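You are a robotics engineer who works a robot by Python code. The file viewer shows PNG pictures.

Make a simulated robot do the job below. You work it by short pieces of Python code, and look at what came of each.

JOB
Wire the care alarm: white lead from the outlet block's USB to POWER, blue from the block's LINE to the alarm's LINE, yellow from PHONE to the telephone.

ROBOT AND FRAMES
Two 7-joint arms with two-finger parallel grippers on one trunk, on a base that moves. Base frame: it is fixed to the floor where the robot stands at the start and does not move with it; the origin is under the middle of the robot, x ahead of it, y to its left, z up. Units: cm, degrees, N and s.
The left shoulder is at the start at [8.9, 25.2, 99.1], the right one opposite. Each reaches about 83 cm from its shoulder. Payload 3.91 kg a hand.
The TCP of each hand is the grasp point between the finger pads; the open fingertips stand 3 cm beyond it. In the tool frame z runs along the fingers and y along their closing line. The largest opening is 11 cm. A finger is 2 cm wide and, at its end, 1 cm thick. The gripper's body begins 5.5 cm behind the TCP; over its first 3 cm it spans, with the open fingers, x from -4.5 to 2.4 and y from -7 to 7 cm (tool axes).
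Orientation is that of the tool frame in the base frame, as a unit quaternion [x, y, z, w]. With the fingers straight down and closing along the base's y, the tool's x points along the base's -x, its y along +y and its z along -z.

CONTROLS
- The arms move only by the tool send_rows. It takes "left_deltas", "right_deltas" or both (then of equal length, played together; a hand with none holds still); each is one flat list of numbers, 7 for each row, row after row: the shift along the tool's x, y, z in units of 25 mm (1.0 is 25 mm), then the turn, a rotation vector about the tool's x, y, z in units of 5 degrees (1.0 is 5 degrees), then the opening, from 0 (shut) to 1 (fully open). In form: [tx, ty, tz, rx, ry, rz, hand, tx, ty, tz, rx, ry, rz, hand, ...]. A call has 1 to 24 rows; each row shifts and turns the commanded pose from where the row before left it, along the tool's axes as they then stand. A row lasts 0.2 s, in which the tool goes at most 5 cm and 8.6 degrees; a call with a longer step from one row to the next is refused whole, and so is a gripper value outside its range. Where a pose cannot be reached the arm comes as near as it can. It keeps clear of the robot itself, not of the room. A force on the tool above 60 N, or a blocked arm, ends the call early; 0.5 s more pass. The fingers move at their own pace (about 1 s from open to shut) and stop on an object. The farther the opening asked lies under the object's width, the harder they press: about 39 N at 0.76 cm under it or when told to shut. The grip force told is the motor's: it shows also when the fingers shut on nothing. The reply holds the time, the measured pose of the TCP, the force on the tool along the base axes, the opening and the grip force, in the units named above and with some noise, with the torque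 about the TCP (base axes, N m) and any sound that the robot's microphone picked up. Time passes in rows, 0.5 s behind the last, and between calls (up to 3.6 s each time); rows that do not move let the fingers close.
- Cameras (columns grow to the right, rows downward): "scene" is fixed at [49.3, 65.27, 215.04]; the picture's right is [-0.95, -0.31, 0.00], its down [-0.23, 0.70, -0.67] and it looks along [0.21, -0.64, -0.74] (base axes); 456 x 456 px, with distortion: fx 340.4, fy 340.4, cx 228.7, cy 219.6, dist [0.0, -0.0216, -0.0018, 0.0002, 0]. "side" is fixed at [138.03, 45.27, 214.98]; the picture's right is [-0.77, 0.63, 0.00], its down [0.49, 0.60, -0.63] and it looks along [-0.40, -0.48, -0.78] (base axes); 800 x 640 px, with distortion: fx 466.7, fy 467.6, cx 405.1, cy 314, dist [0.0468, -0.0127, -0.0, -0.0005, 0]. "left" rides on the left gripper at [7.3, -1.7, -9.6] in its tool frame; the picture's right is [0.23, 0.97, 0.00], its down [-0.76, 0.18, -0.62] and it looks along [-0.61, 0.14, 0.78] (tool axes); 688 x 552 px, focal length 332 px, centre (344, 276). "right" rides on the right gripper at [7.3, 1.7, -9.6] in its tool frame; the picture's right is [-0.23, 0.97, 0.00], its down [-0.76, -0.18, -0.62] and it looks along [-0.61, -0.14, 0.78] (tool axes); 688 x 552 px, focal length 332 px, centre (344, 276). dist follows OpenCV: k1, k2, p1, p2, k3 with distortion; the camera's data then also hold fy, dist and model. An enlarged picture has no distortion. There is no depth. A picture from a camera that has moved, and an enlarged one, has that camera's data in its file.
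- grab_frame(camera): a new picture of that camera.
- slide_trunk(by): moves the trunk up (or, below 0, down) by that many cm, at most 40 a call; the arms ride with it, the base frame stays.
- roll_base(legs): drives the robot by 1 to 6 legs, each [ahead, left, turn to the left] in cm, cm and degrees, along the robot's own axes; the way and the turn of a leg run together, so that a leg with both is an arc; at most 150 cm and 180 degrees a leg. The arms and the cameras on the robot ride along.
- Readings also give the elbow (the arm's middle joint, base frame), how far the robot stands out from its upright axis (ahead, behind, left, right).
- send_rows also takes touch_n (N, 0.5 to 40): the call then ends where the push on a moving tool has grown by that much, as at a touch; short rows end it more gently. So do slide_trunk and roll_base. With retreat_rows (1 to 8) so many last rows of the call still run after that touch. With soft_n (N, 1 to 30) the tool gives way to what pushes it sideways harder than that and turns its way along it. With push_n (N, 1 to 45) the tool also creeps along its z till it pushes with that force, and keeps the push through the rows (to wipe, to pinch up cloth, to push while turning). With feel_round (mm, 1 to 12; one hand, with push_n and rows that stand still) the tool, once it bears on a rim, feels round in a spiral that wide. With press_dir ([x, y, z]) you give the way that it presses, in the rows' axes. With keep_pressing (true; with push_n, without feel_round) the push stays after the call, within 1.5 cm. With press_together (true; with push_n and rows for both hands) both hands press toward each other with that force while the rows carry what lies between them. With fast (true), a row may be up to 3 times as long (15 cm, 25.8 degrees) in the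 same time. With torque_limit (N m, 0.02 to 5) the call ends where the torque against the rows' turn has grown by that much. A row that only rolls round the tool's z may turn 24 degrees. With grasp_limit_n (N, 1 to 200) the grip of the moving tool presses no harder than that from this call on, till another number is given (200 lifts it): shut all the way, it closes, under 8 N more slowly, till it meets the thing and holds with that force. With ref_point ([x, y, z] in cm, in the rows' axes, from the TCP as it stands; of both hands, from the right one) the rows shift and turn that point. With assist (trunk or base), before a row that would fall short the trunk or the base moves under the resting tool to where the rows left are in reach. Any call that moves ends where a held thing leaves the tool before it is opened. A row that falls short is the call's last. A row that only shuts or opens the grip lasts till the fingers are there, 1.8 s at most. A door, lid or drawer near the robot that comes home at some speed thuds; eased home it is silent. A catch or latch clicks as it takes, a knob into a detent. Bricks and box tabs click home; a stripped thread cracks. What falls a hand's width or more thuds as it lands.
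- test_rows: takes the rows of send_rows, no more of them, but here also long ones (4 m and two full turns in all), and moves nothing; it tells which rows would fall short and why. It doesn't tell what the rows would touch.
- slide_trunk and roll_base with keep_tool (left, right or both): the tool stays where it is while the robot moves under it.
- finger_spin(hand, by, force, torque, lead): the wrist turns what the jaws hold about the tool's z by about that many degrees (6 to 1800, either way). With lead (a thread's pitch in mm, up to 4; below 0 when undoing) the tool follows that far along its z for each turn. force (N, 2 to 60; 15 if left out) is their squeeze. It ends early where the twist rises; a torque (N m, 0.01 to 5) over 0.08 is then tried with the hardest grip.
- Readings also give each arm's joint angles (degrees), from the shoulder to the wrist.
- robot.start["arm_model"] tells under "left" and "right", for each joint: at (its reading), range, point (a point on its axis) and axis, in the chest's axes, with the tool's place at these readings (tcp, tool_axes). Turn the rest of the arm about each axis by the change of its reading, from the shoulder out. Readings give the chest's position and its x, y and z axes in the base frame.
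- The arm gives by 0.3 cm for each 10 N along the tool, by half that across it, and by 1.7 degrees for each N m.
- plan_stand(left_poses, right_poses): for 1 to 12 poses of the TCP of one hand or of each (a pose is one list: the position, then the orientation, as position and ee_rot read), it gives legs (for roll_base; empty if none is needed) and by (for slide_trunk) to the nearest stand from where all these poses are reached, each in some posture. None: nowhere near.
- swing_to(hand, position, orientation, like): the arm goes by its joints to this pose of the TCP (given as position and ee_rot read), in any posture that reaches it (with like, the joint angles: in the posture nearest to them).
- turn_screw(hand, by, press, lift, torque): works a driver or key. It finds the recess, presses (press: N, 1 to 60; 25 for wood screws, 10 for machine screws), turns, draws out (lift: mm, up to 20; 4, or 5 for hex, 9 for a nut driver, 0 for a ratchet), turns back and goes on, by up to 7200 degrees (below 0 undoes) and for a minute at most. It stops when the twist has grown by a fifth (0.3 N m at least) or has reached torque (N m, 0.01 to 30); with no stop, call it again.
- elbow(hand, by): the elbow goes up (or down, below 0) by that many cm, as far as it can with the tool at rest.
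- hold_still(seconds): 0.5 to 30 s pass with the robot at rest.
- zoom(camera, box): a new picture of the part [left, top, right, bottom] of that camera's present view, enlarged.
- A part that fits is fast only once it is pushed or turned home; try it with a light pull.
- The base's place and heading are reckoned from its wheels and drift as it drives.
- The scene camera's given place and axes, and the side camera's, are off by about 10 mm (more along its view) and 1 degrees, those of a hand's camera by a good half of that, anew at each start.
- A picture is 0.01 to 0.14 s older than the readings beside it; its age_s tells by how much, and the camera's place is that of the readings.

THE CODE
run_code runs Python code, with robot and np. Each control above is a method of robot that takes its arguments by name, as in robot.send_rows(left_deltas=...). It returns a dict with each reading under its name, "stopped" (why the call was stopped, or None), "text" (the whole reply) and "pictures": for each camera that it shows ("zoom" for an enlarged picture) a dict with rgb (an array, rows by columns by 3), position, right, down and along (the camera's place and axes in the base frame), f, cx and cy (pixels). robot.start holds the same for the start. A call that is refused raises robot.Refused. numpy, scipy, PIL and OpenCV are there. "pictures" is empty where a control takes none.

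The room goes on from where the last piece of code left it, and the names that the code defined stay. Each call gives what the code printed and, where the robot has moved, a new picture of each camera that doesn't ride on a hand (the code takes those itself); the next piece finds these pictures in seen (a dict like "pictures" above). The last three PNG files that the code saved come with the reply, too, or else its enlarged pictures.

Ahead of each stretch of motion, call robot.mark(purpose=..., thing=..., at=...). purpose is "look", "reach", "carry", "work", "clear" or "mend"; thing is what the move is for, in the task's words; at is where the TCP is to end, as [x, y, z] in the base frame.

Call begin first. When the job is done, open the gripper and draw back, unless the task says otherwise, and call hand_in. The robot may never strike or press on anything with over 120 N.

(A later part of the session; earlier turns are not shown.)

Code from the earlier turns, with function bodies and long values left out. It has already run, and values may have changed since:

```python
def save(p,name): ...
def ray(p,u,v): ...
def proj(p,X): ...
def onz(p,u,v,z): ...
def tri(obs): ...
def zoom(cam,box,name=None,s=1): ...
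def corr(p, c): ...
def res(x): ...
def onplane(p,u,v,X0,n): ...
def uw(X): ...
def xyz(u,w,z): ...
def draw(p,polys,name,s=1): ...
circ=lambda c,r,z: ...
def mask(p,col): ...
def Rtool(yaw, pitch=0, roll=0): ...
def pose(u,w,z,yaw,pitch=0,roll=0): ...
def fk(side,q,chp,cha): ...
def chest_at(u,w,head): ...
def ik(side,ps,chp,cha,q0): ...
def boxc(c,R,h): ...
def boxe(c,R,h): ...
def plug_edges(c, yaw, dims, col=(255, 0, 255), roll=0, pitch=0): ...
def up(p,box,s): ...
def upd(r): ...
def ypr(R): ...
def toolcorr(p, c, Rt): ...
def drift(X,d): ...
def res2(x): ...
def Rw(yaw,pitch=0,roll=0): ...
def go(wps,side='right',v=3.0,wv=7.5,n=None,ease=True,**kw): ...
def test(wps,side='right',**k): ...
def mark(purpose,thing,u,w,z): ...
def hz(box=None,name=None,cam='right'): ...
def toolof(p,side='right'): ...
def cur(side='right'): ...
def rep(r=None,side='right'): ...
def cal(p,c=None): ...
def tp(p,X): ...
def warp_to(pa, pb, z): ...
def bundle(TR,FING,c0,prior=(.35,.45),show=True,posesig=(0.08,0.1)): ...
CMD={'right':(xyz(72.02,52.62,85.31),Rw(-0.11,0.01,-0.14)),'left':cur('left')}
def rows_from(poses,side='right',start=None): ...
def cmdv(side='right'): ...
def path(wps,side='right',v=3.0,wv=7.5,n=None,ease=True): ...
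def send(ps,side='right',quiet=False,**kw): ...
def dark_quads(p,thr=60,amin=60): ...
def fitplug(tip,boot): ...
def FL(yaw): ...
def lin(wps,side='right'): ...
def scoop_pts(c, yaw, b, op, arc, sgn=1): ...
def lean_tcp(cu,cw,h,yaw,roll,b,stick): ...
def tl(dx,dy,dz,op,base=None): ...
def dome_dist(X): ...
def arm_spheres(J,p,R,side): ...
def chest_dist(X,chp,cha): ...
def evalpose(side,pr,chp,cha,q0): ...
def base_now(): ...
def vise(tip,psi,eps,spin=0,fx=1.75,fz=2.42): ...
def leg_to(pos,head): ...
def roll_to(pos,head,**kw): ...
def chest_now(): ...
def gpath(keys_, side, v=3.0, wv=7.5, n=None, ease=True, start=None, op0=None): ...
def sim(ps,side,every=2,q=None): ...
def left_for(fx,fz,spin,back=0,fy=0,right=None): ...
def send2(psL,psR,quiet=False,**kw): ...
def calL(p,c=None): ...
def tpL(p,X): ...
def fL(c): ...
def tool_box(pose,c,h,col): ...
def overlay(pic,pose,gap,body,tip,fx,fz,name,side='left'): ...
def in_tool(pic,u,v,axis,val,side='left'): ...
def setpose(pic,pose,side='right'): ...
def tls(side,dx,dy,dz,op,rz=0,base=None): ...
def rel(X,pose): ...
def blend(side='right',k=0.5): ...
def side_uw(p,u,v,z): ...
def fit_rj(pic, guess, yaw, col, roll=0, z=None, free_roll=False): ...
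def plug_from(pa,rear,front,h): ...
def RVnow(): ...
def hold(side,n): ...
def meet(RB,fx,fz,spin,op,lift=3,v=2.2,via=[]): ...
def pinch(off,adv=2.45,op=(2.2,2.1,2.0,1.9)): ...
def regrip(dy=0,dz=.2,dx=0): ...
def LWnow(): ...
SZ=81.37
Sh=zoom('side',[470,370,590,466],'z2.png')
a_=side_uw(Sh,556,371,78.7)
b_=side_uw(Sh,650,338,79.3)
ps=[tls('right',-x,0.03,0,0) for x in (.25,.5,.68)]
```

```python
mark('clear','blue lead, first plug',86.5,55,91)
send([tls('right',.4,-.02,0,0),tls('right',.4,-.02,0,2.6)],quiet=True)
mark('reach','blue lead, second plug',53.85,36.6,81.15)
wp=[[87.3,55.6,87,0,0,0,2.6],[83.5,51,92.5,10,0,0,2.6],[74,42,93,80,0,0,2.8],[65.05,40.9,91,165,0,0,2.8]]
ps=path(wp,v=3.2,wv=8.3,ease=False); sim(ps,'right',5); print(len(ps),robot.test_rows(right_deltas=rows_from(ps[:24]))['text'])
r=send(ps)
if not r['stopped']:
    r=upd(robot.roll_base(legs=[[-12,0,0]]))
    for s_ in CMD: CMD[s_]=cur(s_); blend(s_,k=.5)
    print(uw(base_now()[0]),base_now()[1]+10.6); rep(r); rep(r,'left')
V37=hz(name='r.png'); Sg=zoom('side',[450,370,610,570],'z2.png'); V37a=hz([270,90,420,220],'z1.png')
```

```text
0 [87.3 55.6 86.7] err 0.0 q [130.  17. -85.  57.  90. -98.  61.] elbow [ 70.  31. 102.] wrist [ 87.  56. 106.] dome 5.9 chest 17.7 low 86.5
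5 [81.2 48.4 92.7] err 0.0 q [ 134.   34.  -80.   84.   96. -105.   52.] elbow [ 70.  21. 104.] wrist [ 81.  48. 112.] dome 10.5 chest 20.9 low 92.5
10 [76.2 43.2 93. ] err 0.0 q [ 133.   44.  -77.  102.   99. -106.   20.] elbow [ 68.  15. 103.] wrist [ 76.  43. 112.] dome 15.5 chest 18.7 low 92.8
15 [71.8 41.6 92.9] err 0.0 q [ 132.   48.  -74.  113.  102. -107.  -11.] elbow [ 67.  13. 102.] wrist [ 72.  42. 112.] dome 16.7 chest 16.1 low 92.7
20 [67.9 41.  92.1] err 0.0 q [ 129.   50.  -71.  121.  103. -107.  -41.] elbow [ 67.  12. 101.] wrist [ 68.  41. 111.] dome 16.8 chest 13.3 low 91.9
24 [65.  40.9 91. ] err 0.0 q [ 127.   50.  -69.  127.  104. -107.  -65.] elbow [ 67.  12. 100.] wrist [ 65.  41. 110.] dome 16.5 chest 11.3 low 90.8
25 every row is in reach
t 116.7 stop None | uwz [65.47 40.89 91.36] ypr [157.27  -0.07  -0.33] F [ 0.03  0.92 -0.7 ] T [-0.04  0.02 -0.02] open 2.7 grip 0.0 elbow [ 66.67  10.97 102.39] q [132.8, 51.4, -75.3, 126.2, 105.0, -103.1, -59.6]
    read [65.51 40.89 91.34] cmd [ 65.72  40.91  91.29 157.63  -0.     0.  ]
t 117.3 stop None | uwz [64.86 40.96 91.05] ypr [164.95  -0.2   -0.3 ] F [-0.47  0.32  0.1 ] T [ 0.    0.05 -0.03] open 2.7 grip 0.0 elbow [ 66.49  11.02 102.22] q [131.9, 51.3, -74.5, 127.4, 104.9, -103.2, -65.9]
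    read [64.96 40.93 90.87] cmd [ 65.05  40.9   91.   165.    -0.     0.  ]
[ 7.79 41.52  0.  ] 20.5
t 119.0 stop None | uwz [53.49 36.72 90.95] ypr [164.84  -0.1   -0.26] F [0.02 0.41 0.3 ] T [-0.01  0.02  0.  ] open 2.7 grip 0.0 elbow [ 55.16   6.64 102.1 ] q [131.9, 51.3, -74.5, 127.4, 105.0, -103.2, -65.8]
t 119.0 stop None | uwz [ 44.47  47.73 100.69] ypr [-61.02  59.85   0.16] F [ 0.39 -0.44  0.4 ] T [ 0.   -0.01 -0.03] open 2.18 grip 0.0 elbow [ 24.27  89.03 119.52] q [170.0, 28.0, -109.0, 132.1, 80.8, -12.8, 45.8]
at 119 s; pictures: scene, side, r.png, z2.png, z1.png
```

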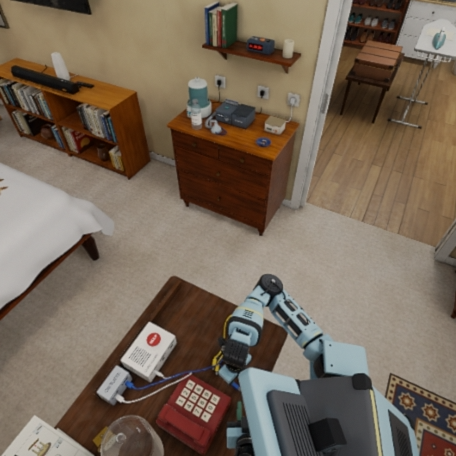

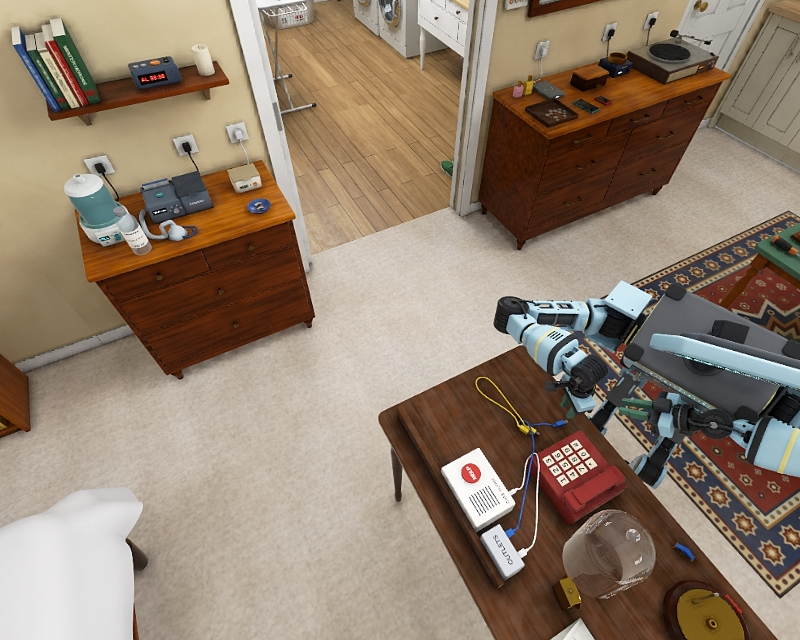

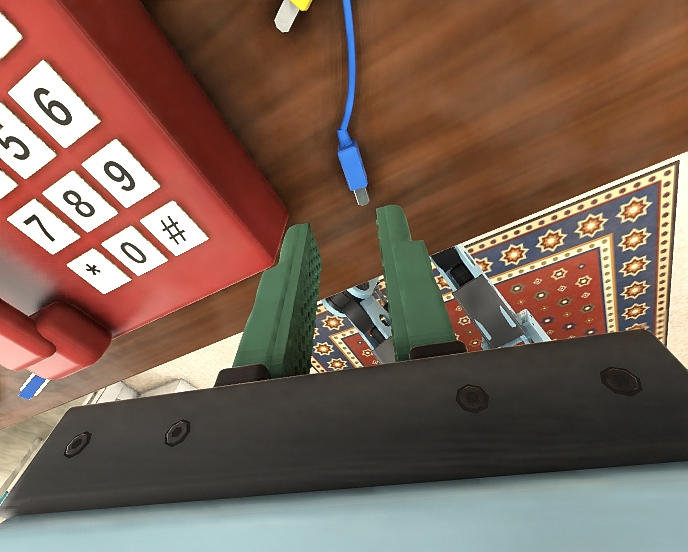

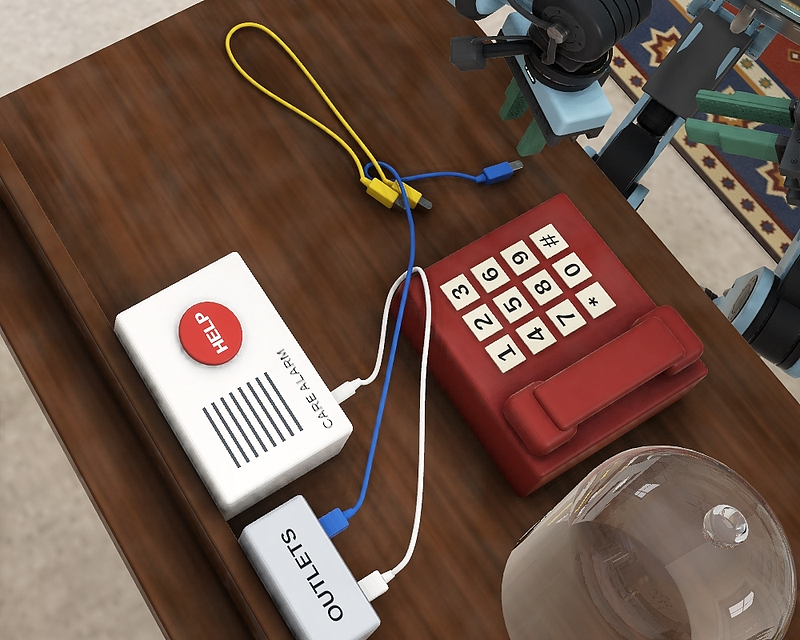

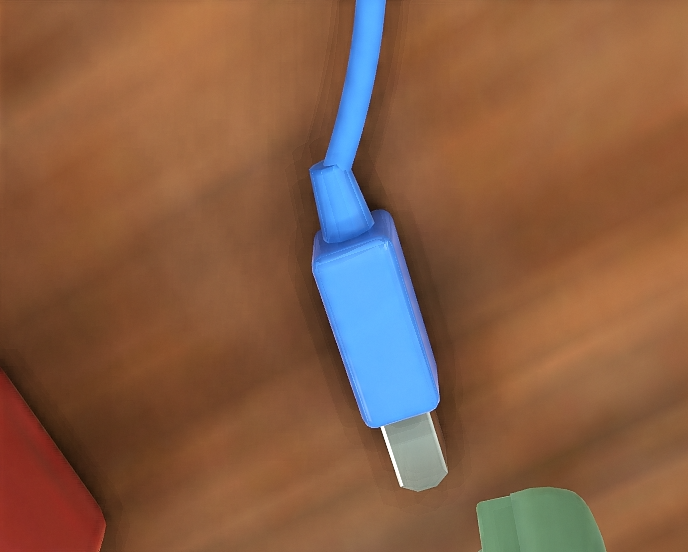

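```python
Si=zoom('side',[505,408,555,448],'z1.png'); Sj=zoom('side',[505,440,555,480],'z2.png'); Cf=zoom('scene',[175,335,235,395],'z3.png',2)
pa=cal(setpose(V37a,CMD['right']))
g,yw=plug_from(pa,(351,250),(402,420),1.5)
```

```text
rear [54.23 36.39 79.4 ] front [51.61 36.94 79.4 ] len 2.6828588108360725 yaw 168.1476255339785 grip [53.23 36.6 ]
at 119 s; pictures: z1.png, z2.png, z3.png
```

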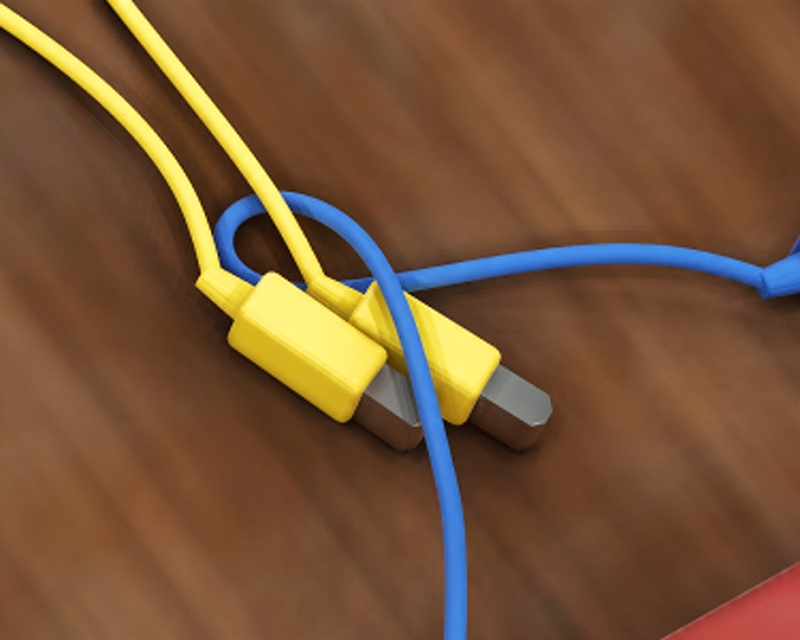

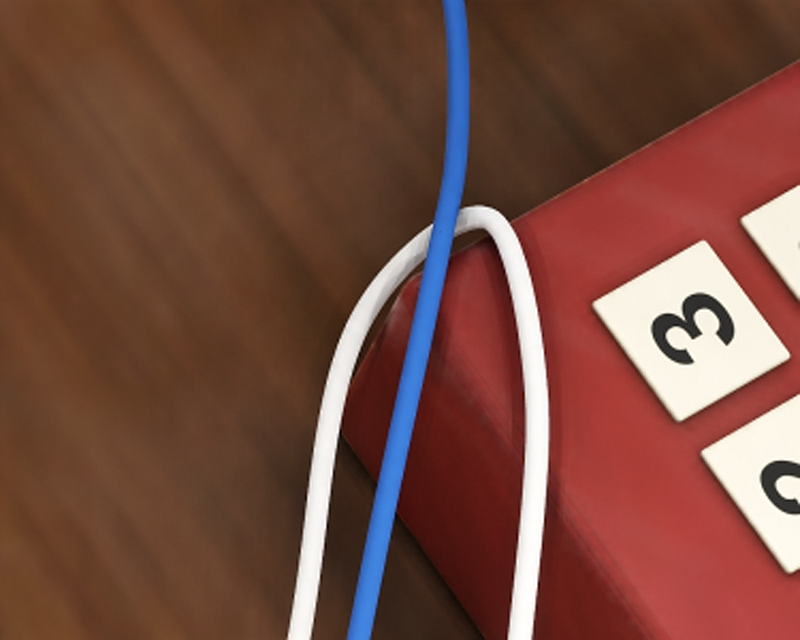

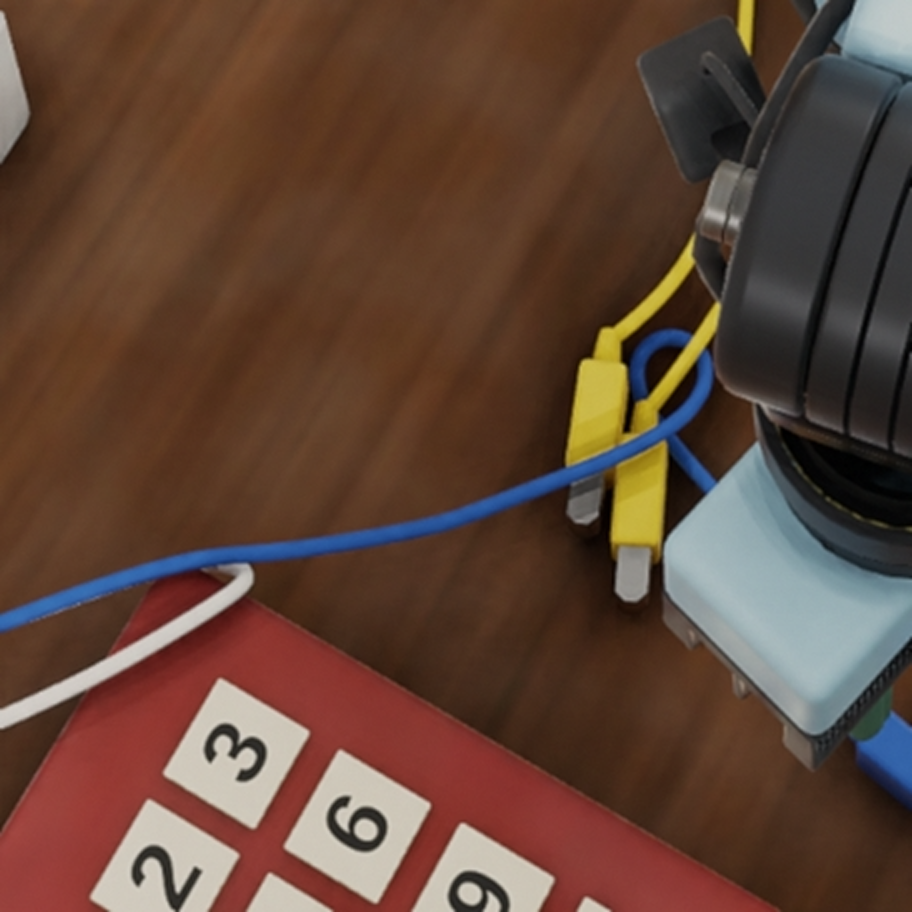

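```python
yw=168.3
r=go([[g[0],g[1],84.5,yw,0,0,2.6],[g[0],g[1],82.3,yw,0,0,2.4],[g[0],g[1],81.15,yw,0,0,2.3]],v=2.0)
r=send(lin([[g[0],g[1],81.15,yw,0,0,0]]),quiet=True); rep(r)
V38a=hz([270,170,410,330],'z1.png')
overlay(V38a,toolof(V38a),1.12,(2.6,1.2,1.55),(1.3,.8,1.16),1.6,2.47,'z1.png','right')
assert 1.0<r['right_opening']<1.25
RB=RVnow(); print(uw(RB[0]),ypr(RB[1]))
mark('carry','blue lead, second plug: to the left hand',*uw(RB[0]))
psL,psR=meet(RB,1.75,2.47,180,1.9,lift=1.5,v=2.0,via=[(xyz(50.5,36.5,87),Rw(152,10,0),0)])
print(len(psR),robot.test_rows(left_deltas=rows_from(psL,'left'),right_deltas=rows_from(psR,'right'))['text'])
for (a,Ra_,_),(b,Rb_,_) in list(zip(psL,psR))[::2]: print(np.round(rel(a+Ra_.apply([0,0,3]),(b,Rb_)),1))
```

```text
t 120.6 stop None | uwz [53.3  36.5  81.05] ypr [168.24   0.08  -0.03] F [0.98 0.18 0.  ] T [-0.03 -0.01  0.  ] open 2.36 grip 0.1 elbow [54.89  5.57 97.67] q [121.5, 53.4, -82.1, 131.6, 90.6, -94.8, -69.6]
    read [53.22 36.55 81.17] cmd [ 53.23  36.6   81.15 168.3   -0.     0.  ]
t 121.1 stop None | uwz [53.3  36.51 81.05] ypr [168.25   0.08  -0.04] F [-1.15  0.7   0.2 ] T [ 0.02 -0.01  0.  ] open 1.13 grip 39.5 elbow [54.65  6.03 97.55] q [121.4, 53.4, -82.0, 131.6, 90.6, -94.8, -69.6]
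[53.96 32.53 93.8 ] [118.6  30.    0. ]
13 every row is in reach
[ -9.2  -7.2 -16.9]
[-10.   -6.4 -13.3]
[-10.9  -5.3  -9.4]
[-10.3  -3.4  -4.6]
[-8.8 -1.5 -0.4]
[-6.8  0.2  2.6]
[-4.3  0.   2.5]
at 121 s; pictures: scene, side, z1.png
```

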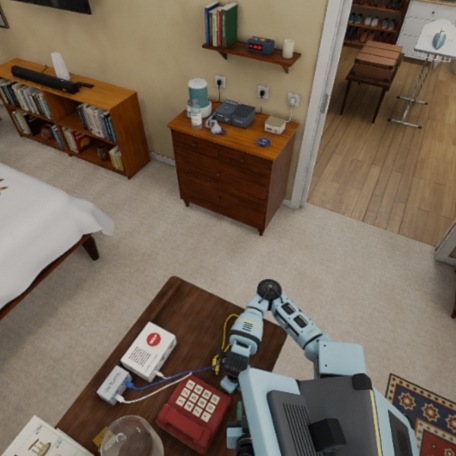

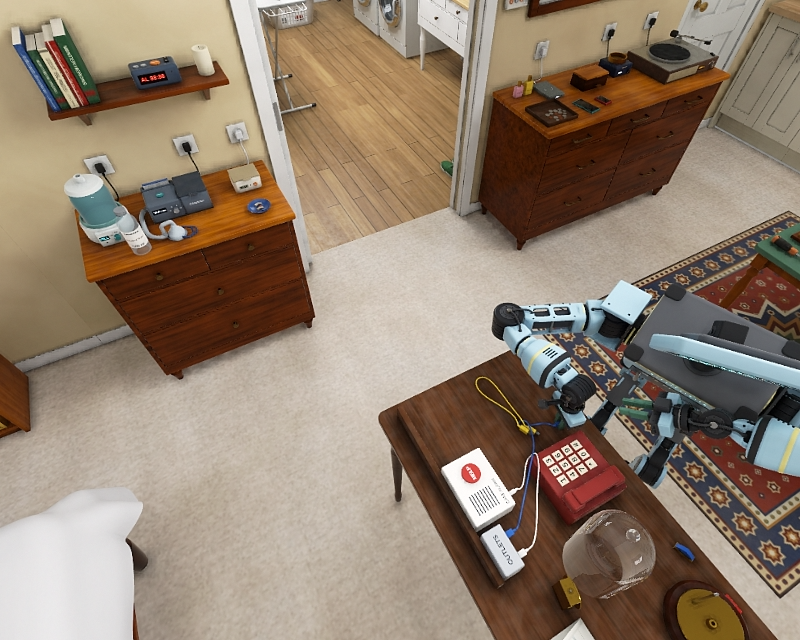

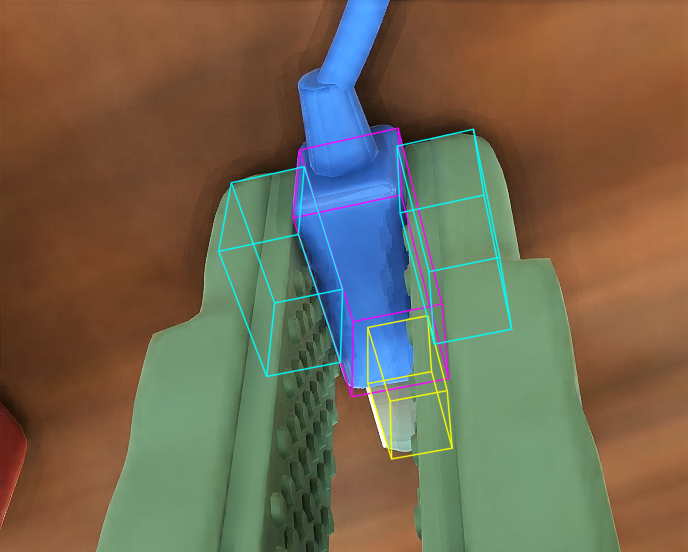

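```python
p0,R0c=CMD['right']
psR=gpath([(p0+[0,0,1.5],R0c,0),(xyz(52.6,35.8,87),Rw(150,10,0),0),RB+(0,)],'right',v=1.5,ease=False)
r=send(psR,touch_n=4)
V39=hz(name='r.png'); Si=zoom('side',[480,385,580,465],'z1.png'); L12=hz(name='l.png',cam='left')
```

```text
t 127.0 stop None | uwz [53.97 32.66 93.99] ypr [118.69  29.95   0.07] F [-0.17 -1.25 -0.8 ] T [0.04 0.03 0.  ] open 1.13 grip 39.3 elbow [ 48.23  -3.   100.12] q [126.8, 72.0, -67.9, 124.3, 123.5, -86.0, -40.9]
    read [53.85 32.63 93.93] cmd [ 53.96  32.53  93.8  118.6   30.     0.  ]
at 127 s; pictures: scene, side, r.png, z1.png, l.png
```

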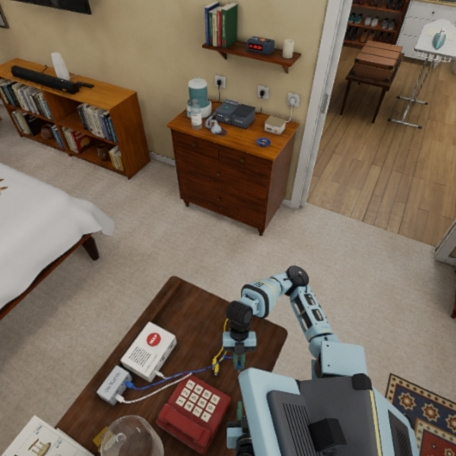

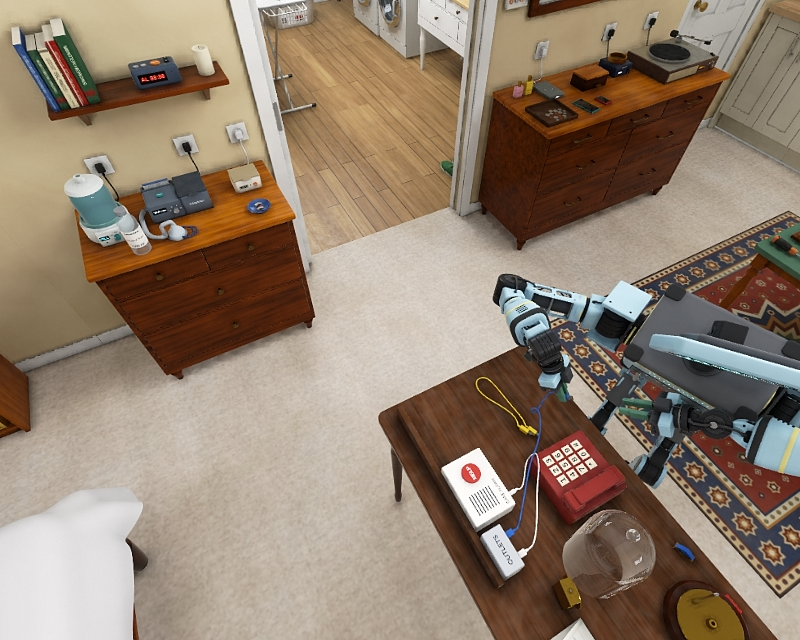

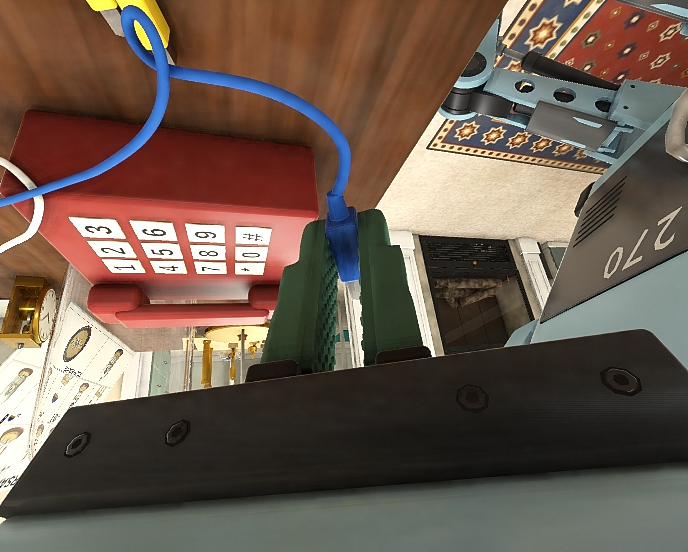

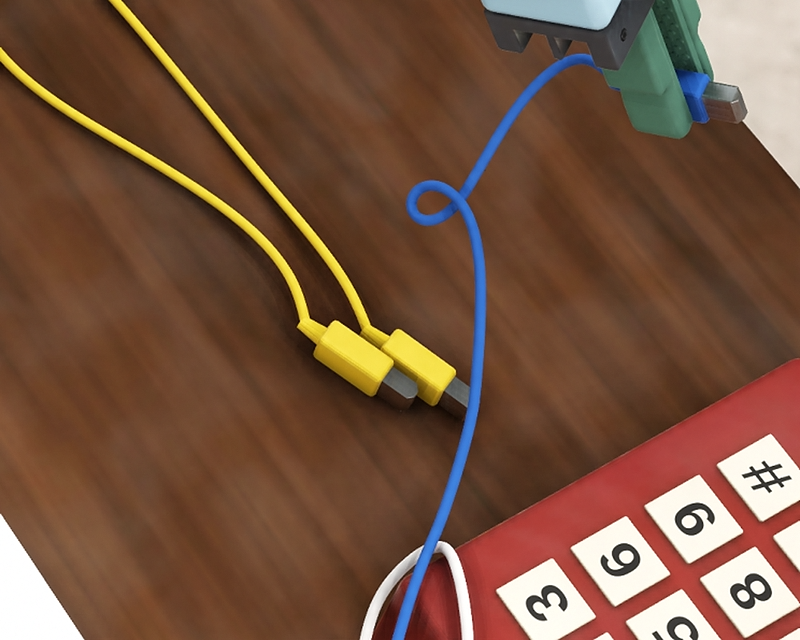

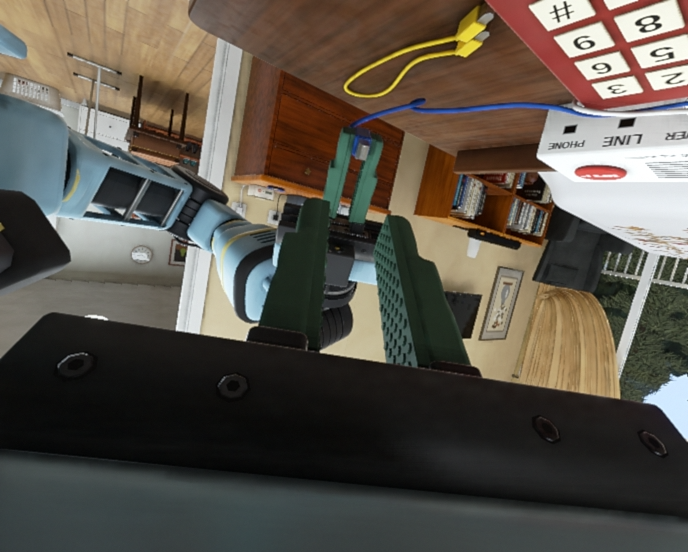

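```python
blend('right',.4); RB=CMD['right']
pL,RL=left_for(1.75,2.47,180,2.5,right=RB)
mark('reach','blue lead, second plug: left hand to its metal tip',*uw(left_for(1.75,2.47,180,0,right=RB)[0]))
r=send(gpath([(pL,RL,1.9)],'left',n=7),'left')
L13a=hz([250,120,430,264],'z1.png',cam='left')
overlay(setpose(L13a,CMD['left'],'left'),CMD['right'],1.13,(2.6,1.2,1.55),(1.3,.8,1.16),1.57,2.47,'z2.png')
```

```text
t 128.8 stop None | uwz [50.35 39.09 95.31] ypr [-61.21  60.     0.05] F [-0.14 -0.33 -0.8 ] T [ 0.   -0.02  0.01] open 1.96 grip 0.2 elbow [ 35.21  83.01 110.21] q [146.8, 11.8, -97.8, 117.7, 62.2, -26.4, 52.1]
    read [50.32 39.28 95.22] cmd [ 50.34  39.17  95.35 -61.4   60.     0.  ]
at 129 s; pictures: scene, side, z1.png, z2.png
```

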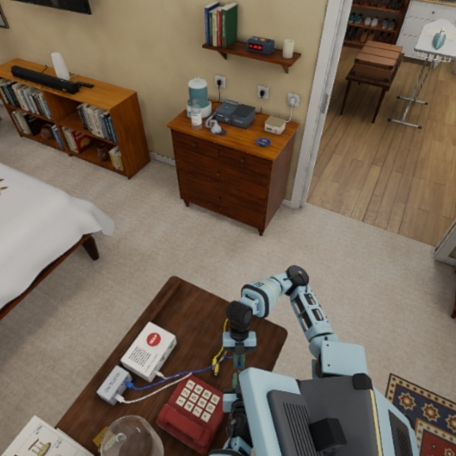

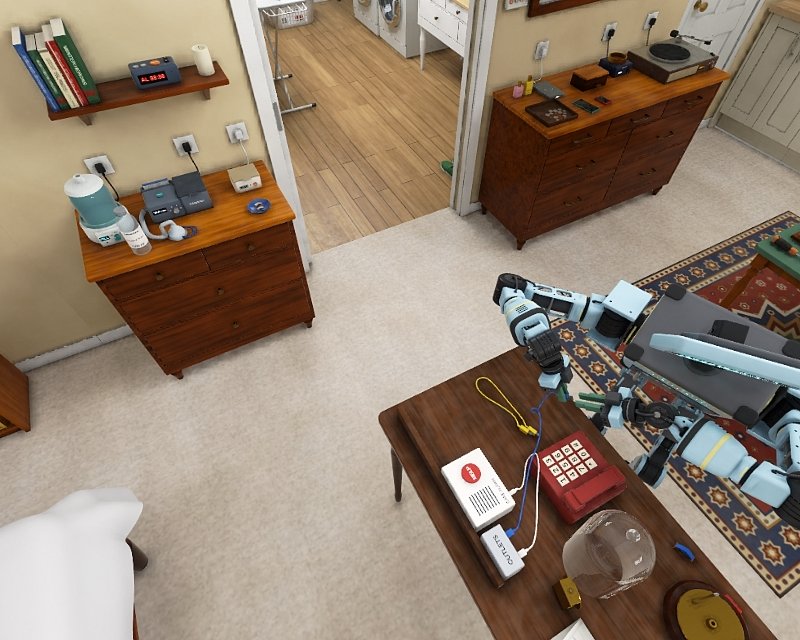

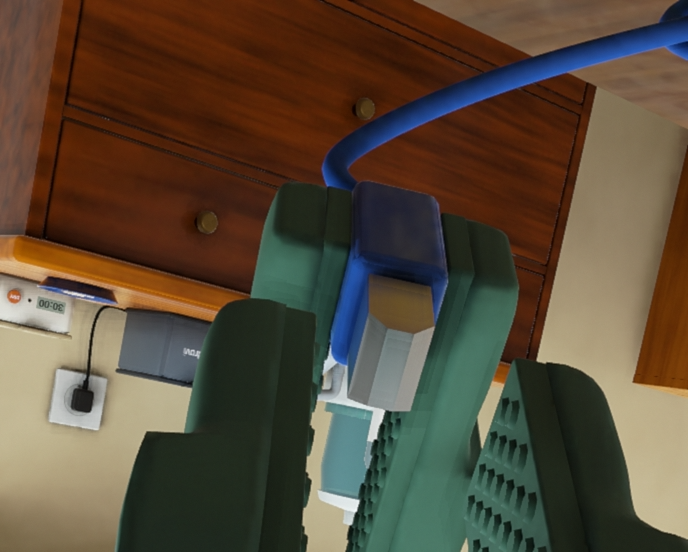

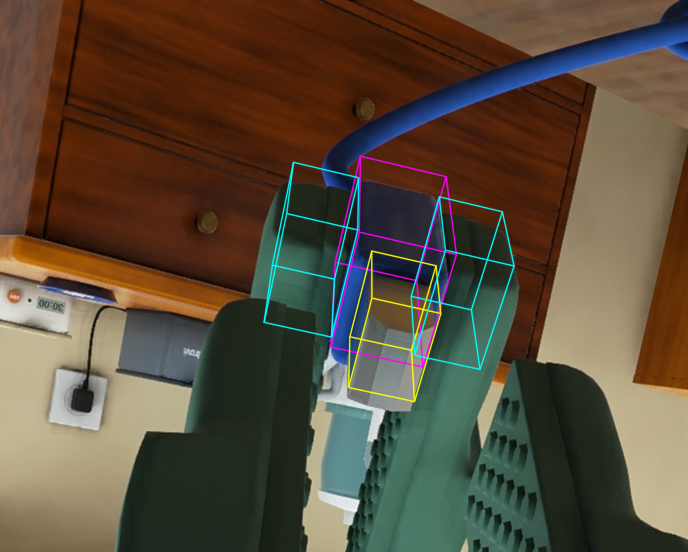

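```python
off=in_tool(L13a,392,364,2,4.35); print(off)
r=pinch(off,op=(1.9,1.8,1.7,1.6))
if 0.6<r['left_opening']<.9:
    mark('work','blue lead, second plug: quarter turn',*uw(CMD['left'][0]))
    send([tls('right',0,0,0,2.9)],'right',quiet=True)
    send([tls('left',0,0,0,0,rz=-a) for a in (14,36,58,78,90)],'left')
    L14a=hz([250,140,430,284],'z1.png',cam='left'); V40a=hz([260,150,430,300],'z2.png')
    overlay(V40a,toolof(V40a),2.9,(2.6,1.55,1.2),(1.3,1.16,.8),1.57,2.47,'z2.png','right')
```

```text
[-0.15  0.02  4.35]
t 131.3 stop None | uwz [51.43 37.21 94.1 ] ypr [-61.01  60.12   0.15] F [ 3.16  1.61 -1.  ] T [-0.01 -0.01  0.08] open 0.68 grip 30.3 elbow [ 36.78  81.09 109.83] q [145.8, 7.8, -98.4, 114.3, 59.5, -26.4, 54.1]
t 131.3 stop None | uwz [53.84 32.58 93.87] ypr [119.03  29.96   0.21] F [-3.02 -1.28  0.5 ] T [ 0.02 -0.05  0.11] open 1.13 grip 39.1 elbow [ 48.28  -3.07 100.23] q [126.7, 72.0, -68.0, 124.4, 123.6, -86.0, -41.2]
t 133.6 stop None | uwz [51.43 37.11 94.22] ypr [ 28.39   0.11 -59.95] F [-0.3  -0.57  0.  ] T [0.03 0.02 0.01] open 0.68 grip 29.7 elbow [38.11 81.51 97.57] q [122.9, 7.2, -78.8, 114.1, 62.0, -47.5, 123.7]
    read [51.26 37.14 94.14] cmd [ 51.42  37.25  94.26  28.6    0.   -60.  ]
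at 134 s; pictures: scene, side, z1.png, z2.png
```

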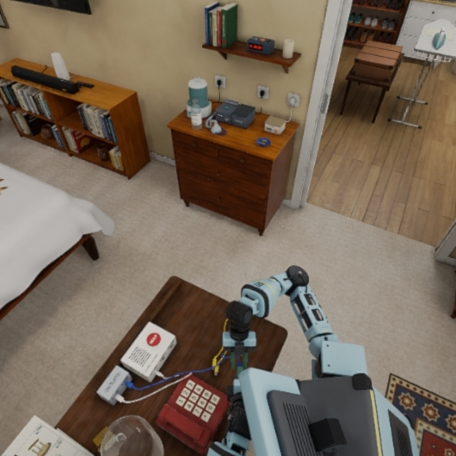

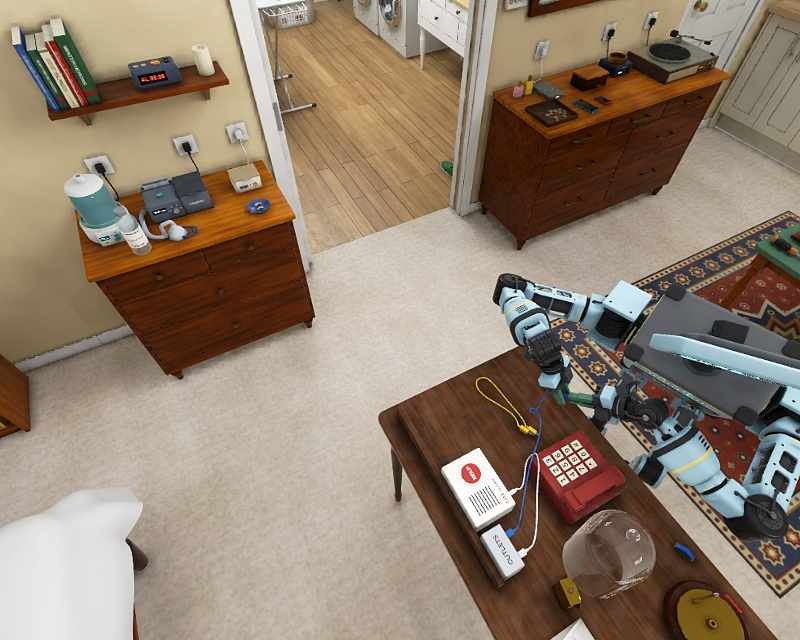

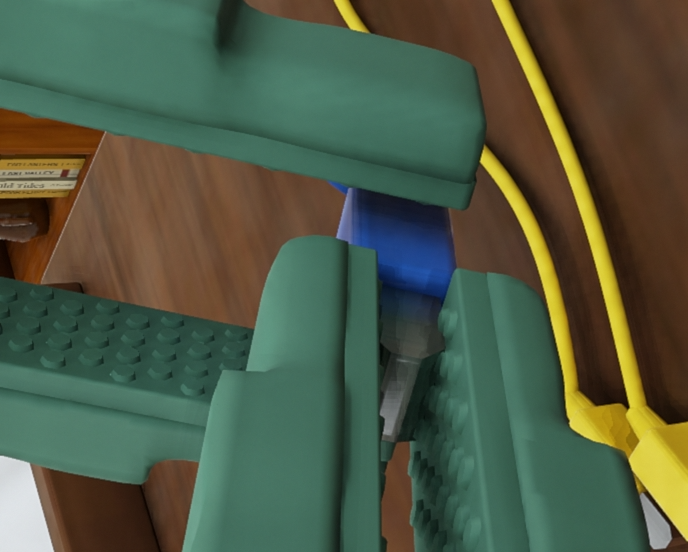

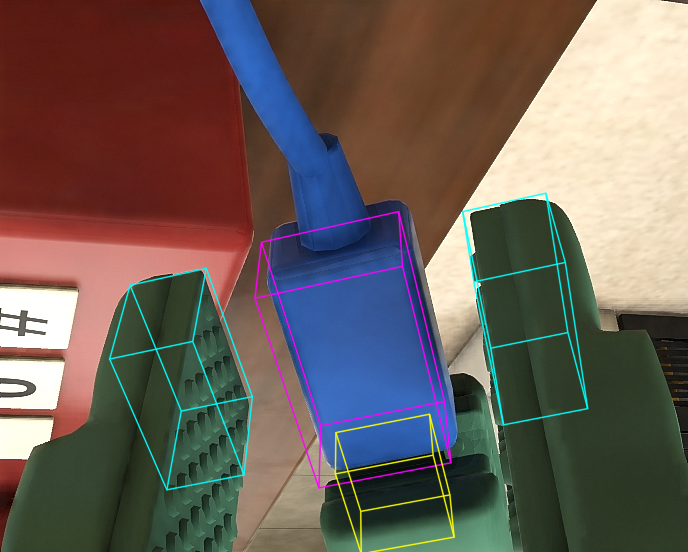

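```python
mark('reach','blue lead, second plug',*uw(CMD['right'][0]))
regrip(.08,.2,.05)
L15a=hz([250,120,430,264],'z1.png',cam='left'); V41a=hz([270,170,410,330],'z2.png')
overlay(setpose(L15a,CMD['left'],'left'),CMD['right'],1.46,(2.6,1.55,1.2),(1.3,1.16,.8),1.57,2.32,'z1.png')
overlay(V41a,toolof(V41a),1.46,(2.6,1.55,1.2),(1.3,1.16,.8),1.57,2.32,'z2.png','right')
mark('carry','blue lead, second plug to the alarm LINE',80.5,41.8,83.7)
wp=[[59,31,93,85,20,0,0],[67,31.5,91,42,6,0,0],[74,36,88,8,0,0,0],[77.3,39.3,85.6,0,0,0,0]]
psR=path(wp,v=2.6); psL=gpath([(LWnow(),CMD['left'][1],2.2)],'left',n=7); psL=psL+[psL[-1]]*(len(psR)-7)
print(len(psR),robot.test_rows(left_deltas=rows_from(psL[:24],'left'),right_deltas=rows_from(psR[:24],'right'))['text'])
r=send2(psL,psR)
V42=hz(name='r.png')
```

```text
t 135.0 stop None | uwz [53.97 32.6  93.56] ypr [118.5   29.89   0.11] F [-0.07  0.39  0.3 ] T [ 0.01 -0.02 -0.01] open 1.5 grip 38.8 elbow [ 48.21  -3.18 100.02] q [126.3, 72.3, -68.1, 124.7, 123.1, -85.5, -41.0]
t 135.0 stop None | uwz [51.43 37.11 94.22] ypr [ 28.5    0.03 -59.92] F [ 0.04 -0.2   0.7 ] T [-0.01  0.01 -0.01] open 0.68 grip 29.4 elbow [38.11 81.51 97.57] q [122.9, 7.2, -78.8, 114.1, 62.0, -47.6, 123.8]
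21 every row is in reach
t 141.2 stop None | uwz [ 44.26  47.59 100.5 ] ypr [ 28.7   -0.1  -59.87] F [0.04 0.31 0.3 ] T [0.01 0.01 0.01] open 2.17 grip 0.0 elbow [ 31.75  91.41 101.6 ] q [128.1, 27.3, -69.2, 132.4, 77.6, -51.0, 122.5]
    read [ 44.23  47.61 100.57] cmd [ 44.35  47.51 100.5   28.6    0.   -60.  ]
t 141.2 stop None | uwz [77.21 39.22 85.42] ypr [0.08 0.16 0.05] F [ 0.13 -0.69  0.4 ] T [ 0.02 -0.01 -0.01] open 1.5 grip 39.1 elbow [ 57.83  15.18 100.63] q [128.2, 36.2, -84.0, 72.4, 89.3, -97.2, 57.0]
    read [77.36 39.02 85.61] cmd [77.3 39.3 85.6 -0.  -0.   0. ]
at 141 s; pictures: scene, side, z1.png, z2.png, r.png
```

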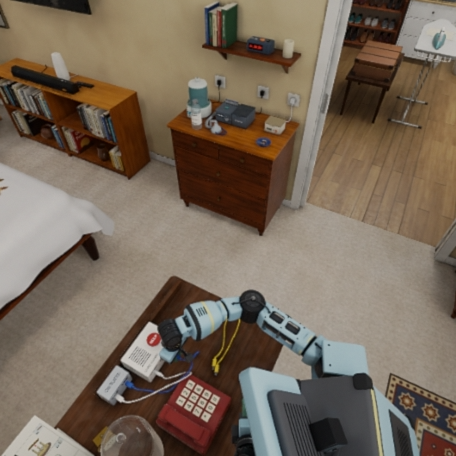

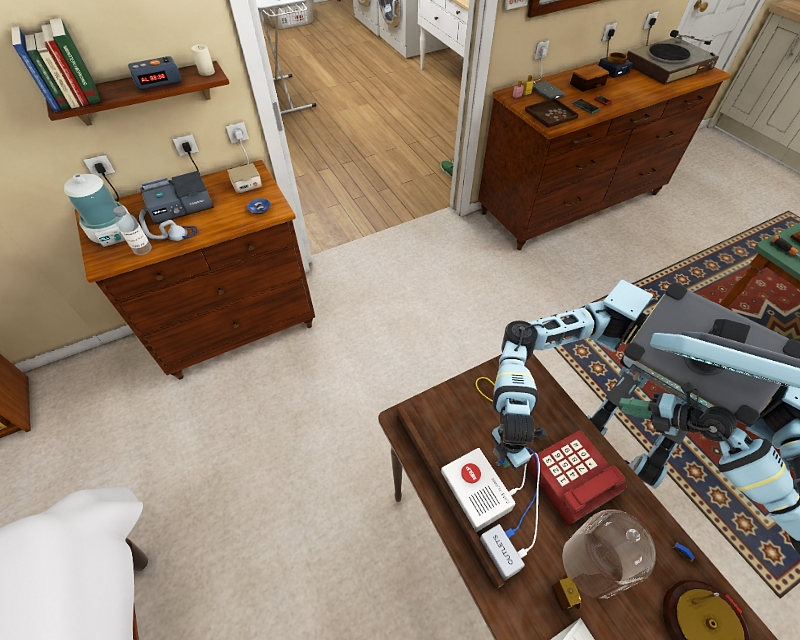

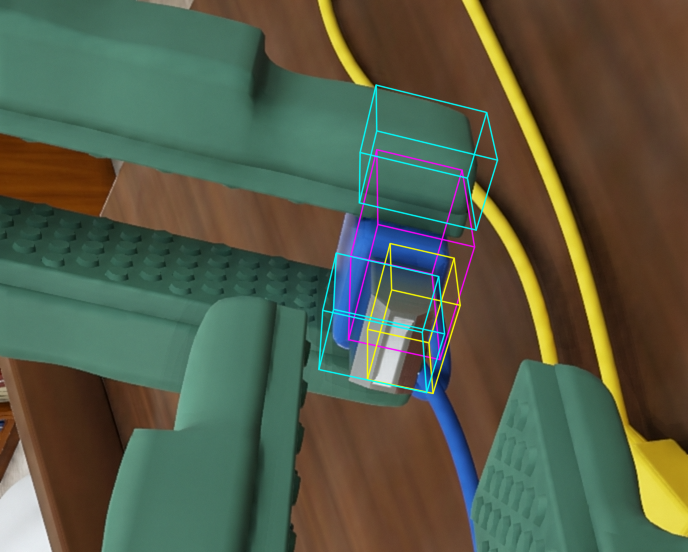

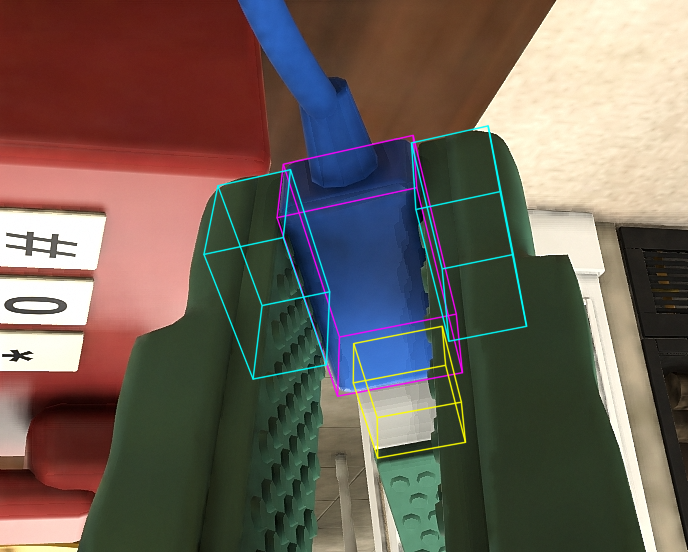

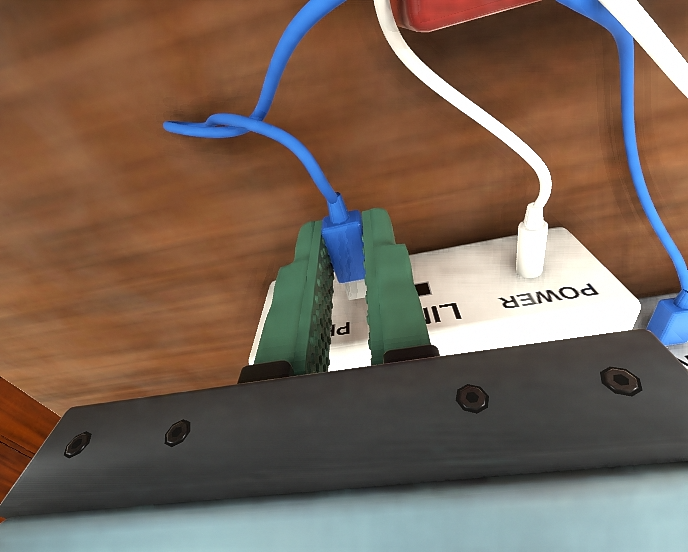

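```python
blend('right',.5); print(cmdv())
V42a=hz([390,250,480,330],'z1.png'); pa=cal(setpose(V42a,CMD['right'])); qa=dark_quads(V42a,70,1500); print(qa)
for o in qa:
    for c_ in o[2]: print(c_,uw(onz(pa,*c_,SZ-.455)),uw(onz(pa,*c_,SZ+.455)))
```

```text
[77.29 39.21 85.56 -0.   -0.    0.  ]
[([221.4, 11.4], 3452, [[153, 0], [164, 34], [343, 0]]), ([258.8, 270.1], 7096, [[291, 225], [202, 240], [230, 316], [313, 301]]), ([349.8, 443.3], 3542, [[320, 391], [349, 498], [381, 494], [349, 387]])]
[153, 0] [79.87 41.65 80.92] [79.22 41.6  81.83]
[164, 34] [80.18 41.69 80.92] [79.52 41.64 81.83]
[343, 0] [80.19 42.97 80.92] [79.53 42.83 81.83]
[291, 225] [82.2  42.42 80.92] [81.41 42.32 81.83]
[202, 240] [82.19 41.74 80.92] [81.4  41.68 81.83]
[230, 316] [83.04 41.86 80.92] [82.18 41.8  81.83]
[313, 301] [83.03 42.52 80.92] [82.18 42.41 81.83]
[320, 391] [84.04 42.49 80.92] [83.12 42.38 81.83]
[349, 498] [85.37 42.62 80.92] [84.36 42.51 81.83]
[381, 494] [85.38 42.89 80.92] [84.37 42.76 81.83]
[349, 387] [84.05 42.72 80.92] [83.13 42.6  81.83]
at 141 s; pictures: z1.png
```

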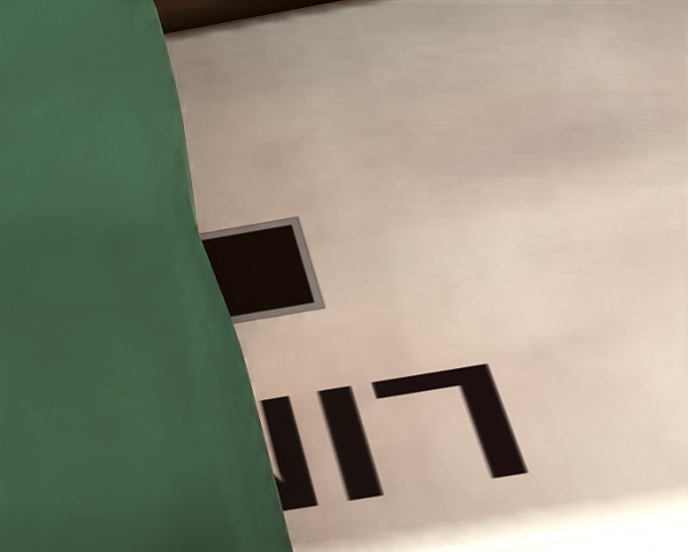

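```python
go([[78.2,41,84.3,-.3,0,0,0],[78.78,41.77,83.75,-.5,0,0,0]],v=1.0)
V43a=hz([310,250,400,330],'z1.png'); V43b=hz([90,270,240,370],'z2.png'); print(dark_quads(V43b,70,2500))
```

```text
t 142.6 stop None | uwz [78.77 41.76 83.8 ] ypr [-0.51 -0.04  0.11] F [-0.57 -0.21 -0.3 ] T [-0.02 -0.    0.02] open 1.5 grip 39.2 elbow [58.49 18.51 99.79] q [126.7, 30.4, -84.3, 64.4, 87.9, -95.6, 55.1]
    read [78.8  41.74 83.81] cmd [78.78 41.77 83.75 -0.5  -0.    0.  ]
[]
at 143 s; pictures: scene, side, z1.png, z2.png
```

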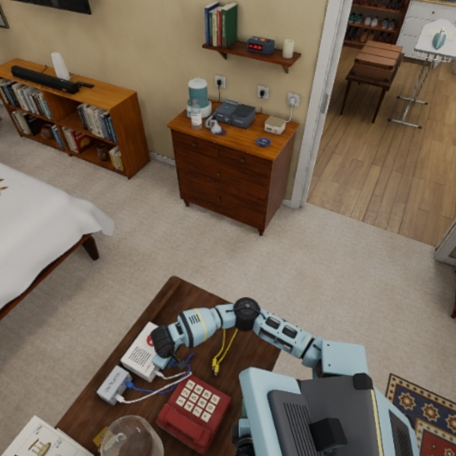

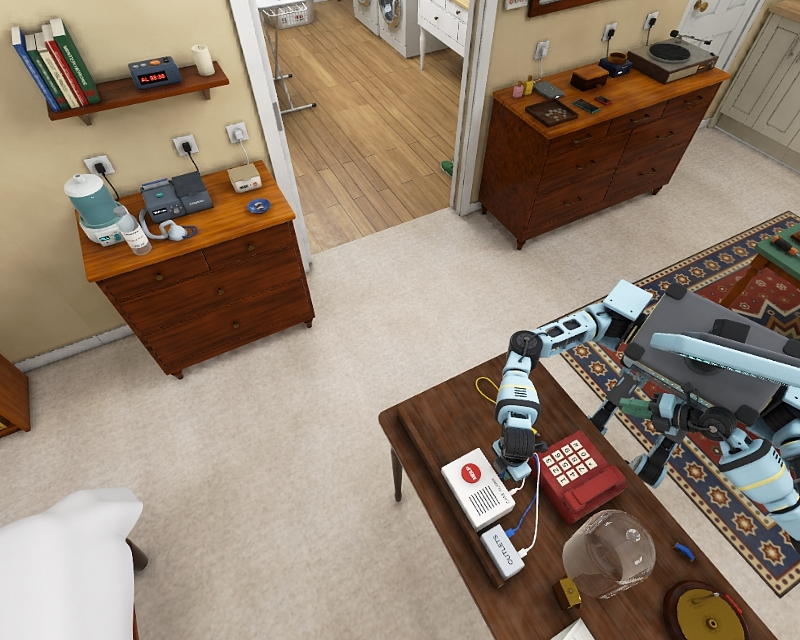

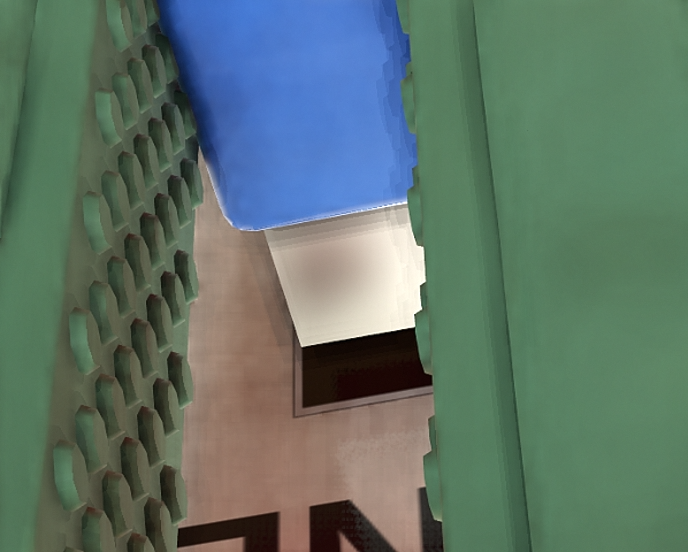

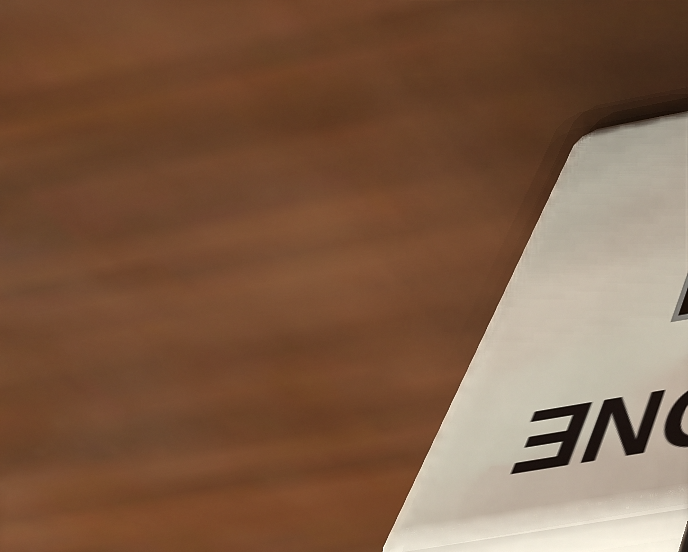

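```python
c_=in_tool(V43a,303,407,2,1.865,'right'); print(c_,in_tool(V43a,302,347,2,1.92,'right'))
dy=c_[1]+.645; gap=-c_[0]-1.58; print(dy,gap)
mark('work','blue lead, second plug into the alarm LINE',80.5,41.7,83.75)
xs=[.15,.4,.6,.8,1.0,1.15,1.3,1.45,1.6,1.75,1.9,2.0]
xs=[x for x in xs if x<gap+.3]+[gap+.4]
ps=[tls('right',-x,dy,-.02,0) for x in xs]
r=send(ps,touch_n=18)
V44a=hz([310,250,400,330],'z1.png')
```

```text
[-3.2  -0.68  1.87] [-2.73 -0.58  1.92]
-0.03838101871492139 1.6177935565450499
t 145.5 stop None | uwz [80.46 41.83 83.78] ypr [-0.23 -0.69  0.1 ] F [-12.66  -0.84  -0.4 ] T [-0.    0.23  0.  ] open 1.5 grip 39.2 elbow [ 58.2   20.73 100.01] q [126.8, 27.3, -84.1, 56.3, 87.6, -95.9, 50.0]
   >> ['heard: snap']
    read [80.53 41.8  83.86] cmd [80.8  41.71 83.77 -0.5  -0.    0.  ]
at 146 s; pictures: scene, side, z1.png
```

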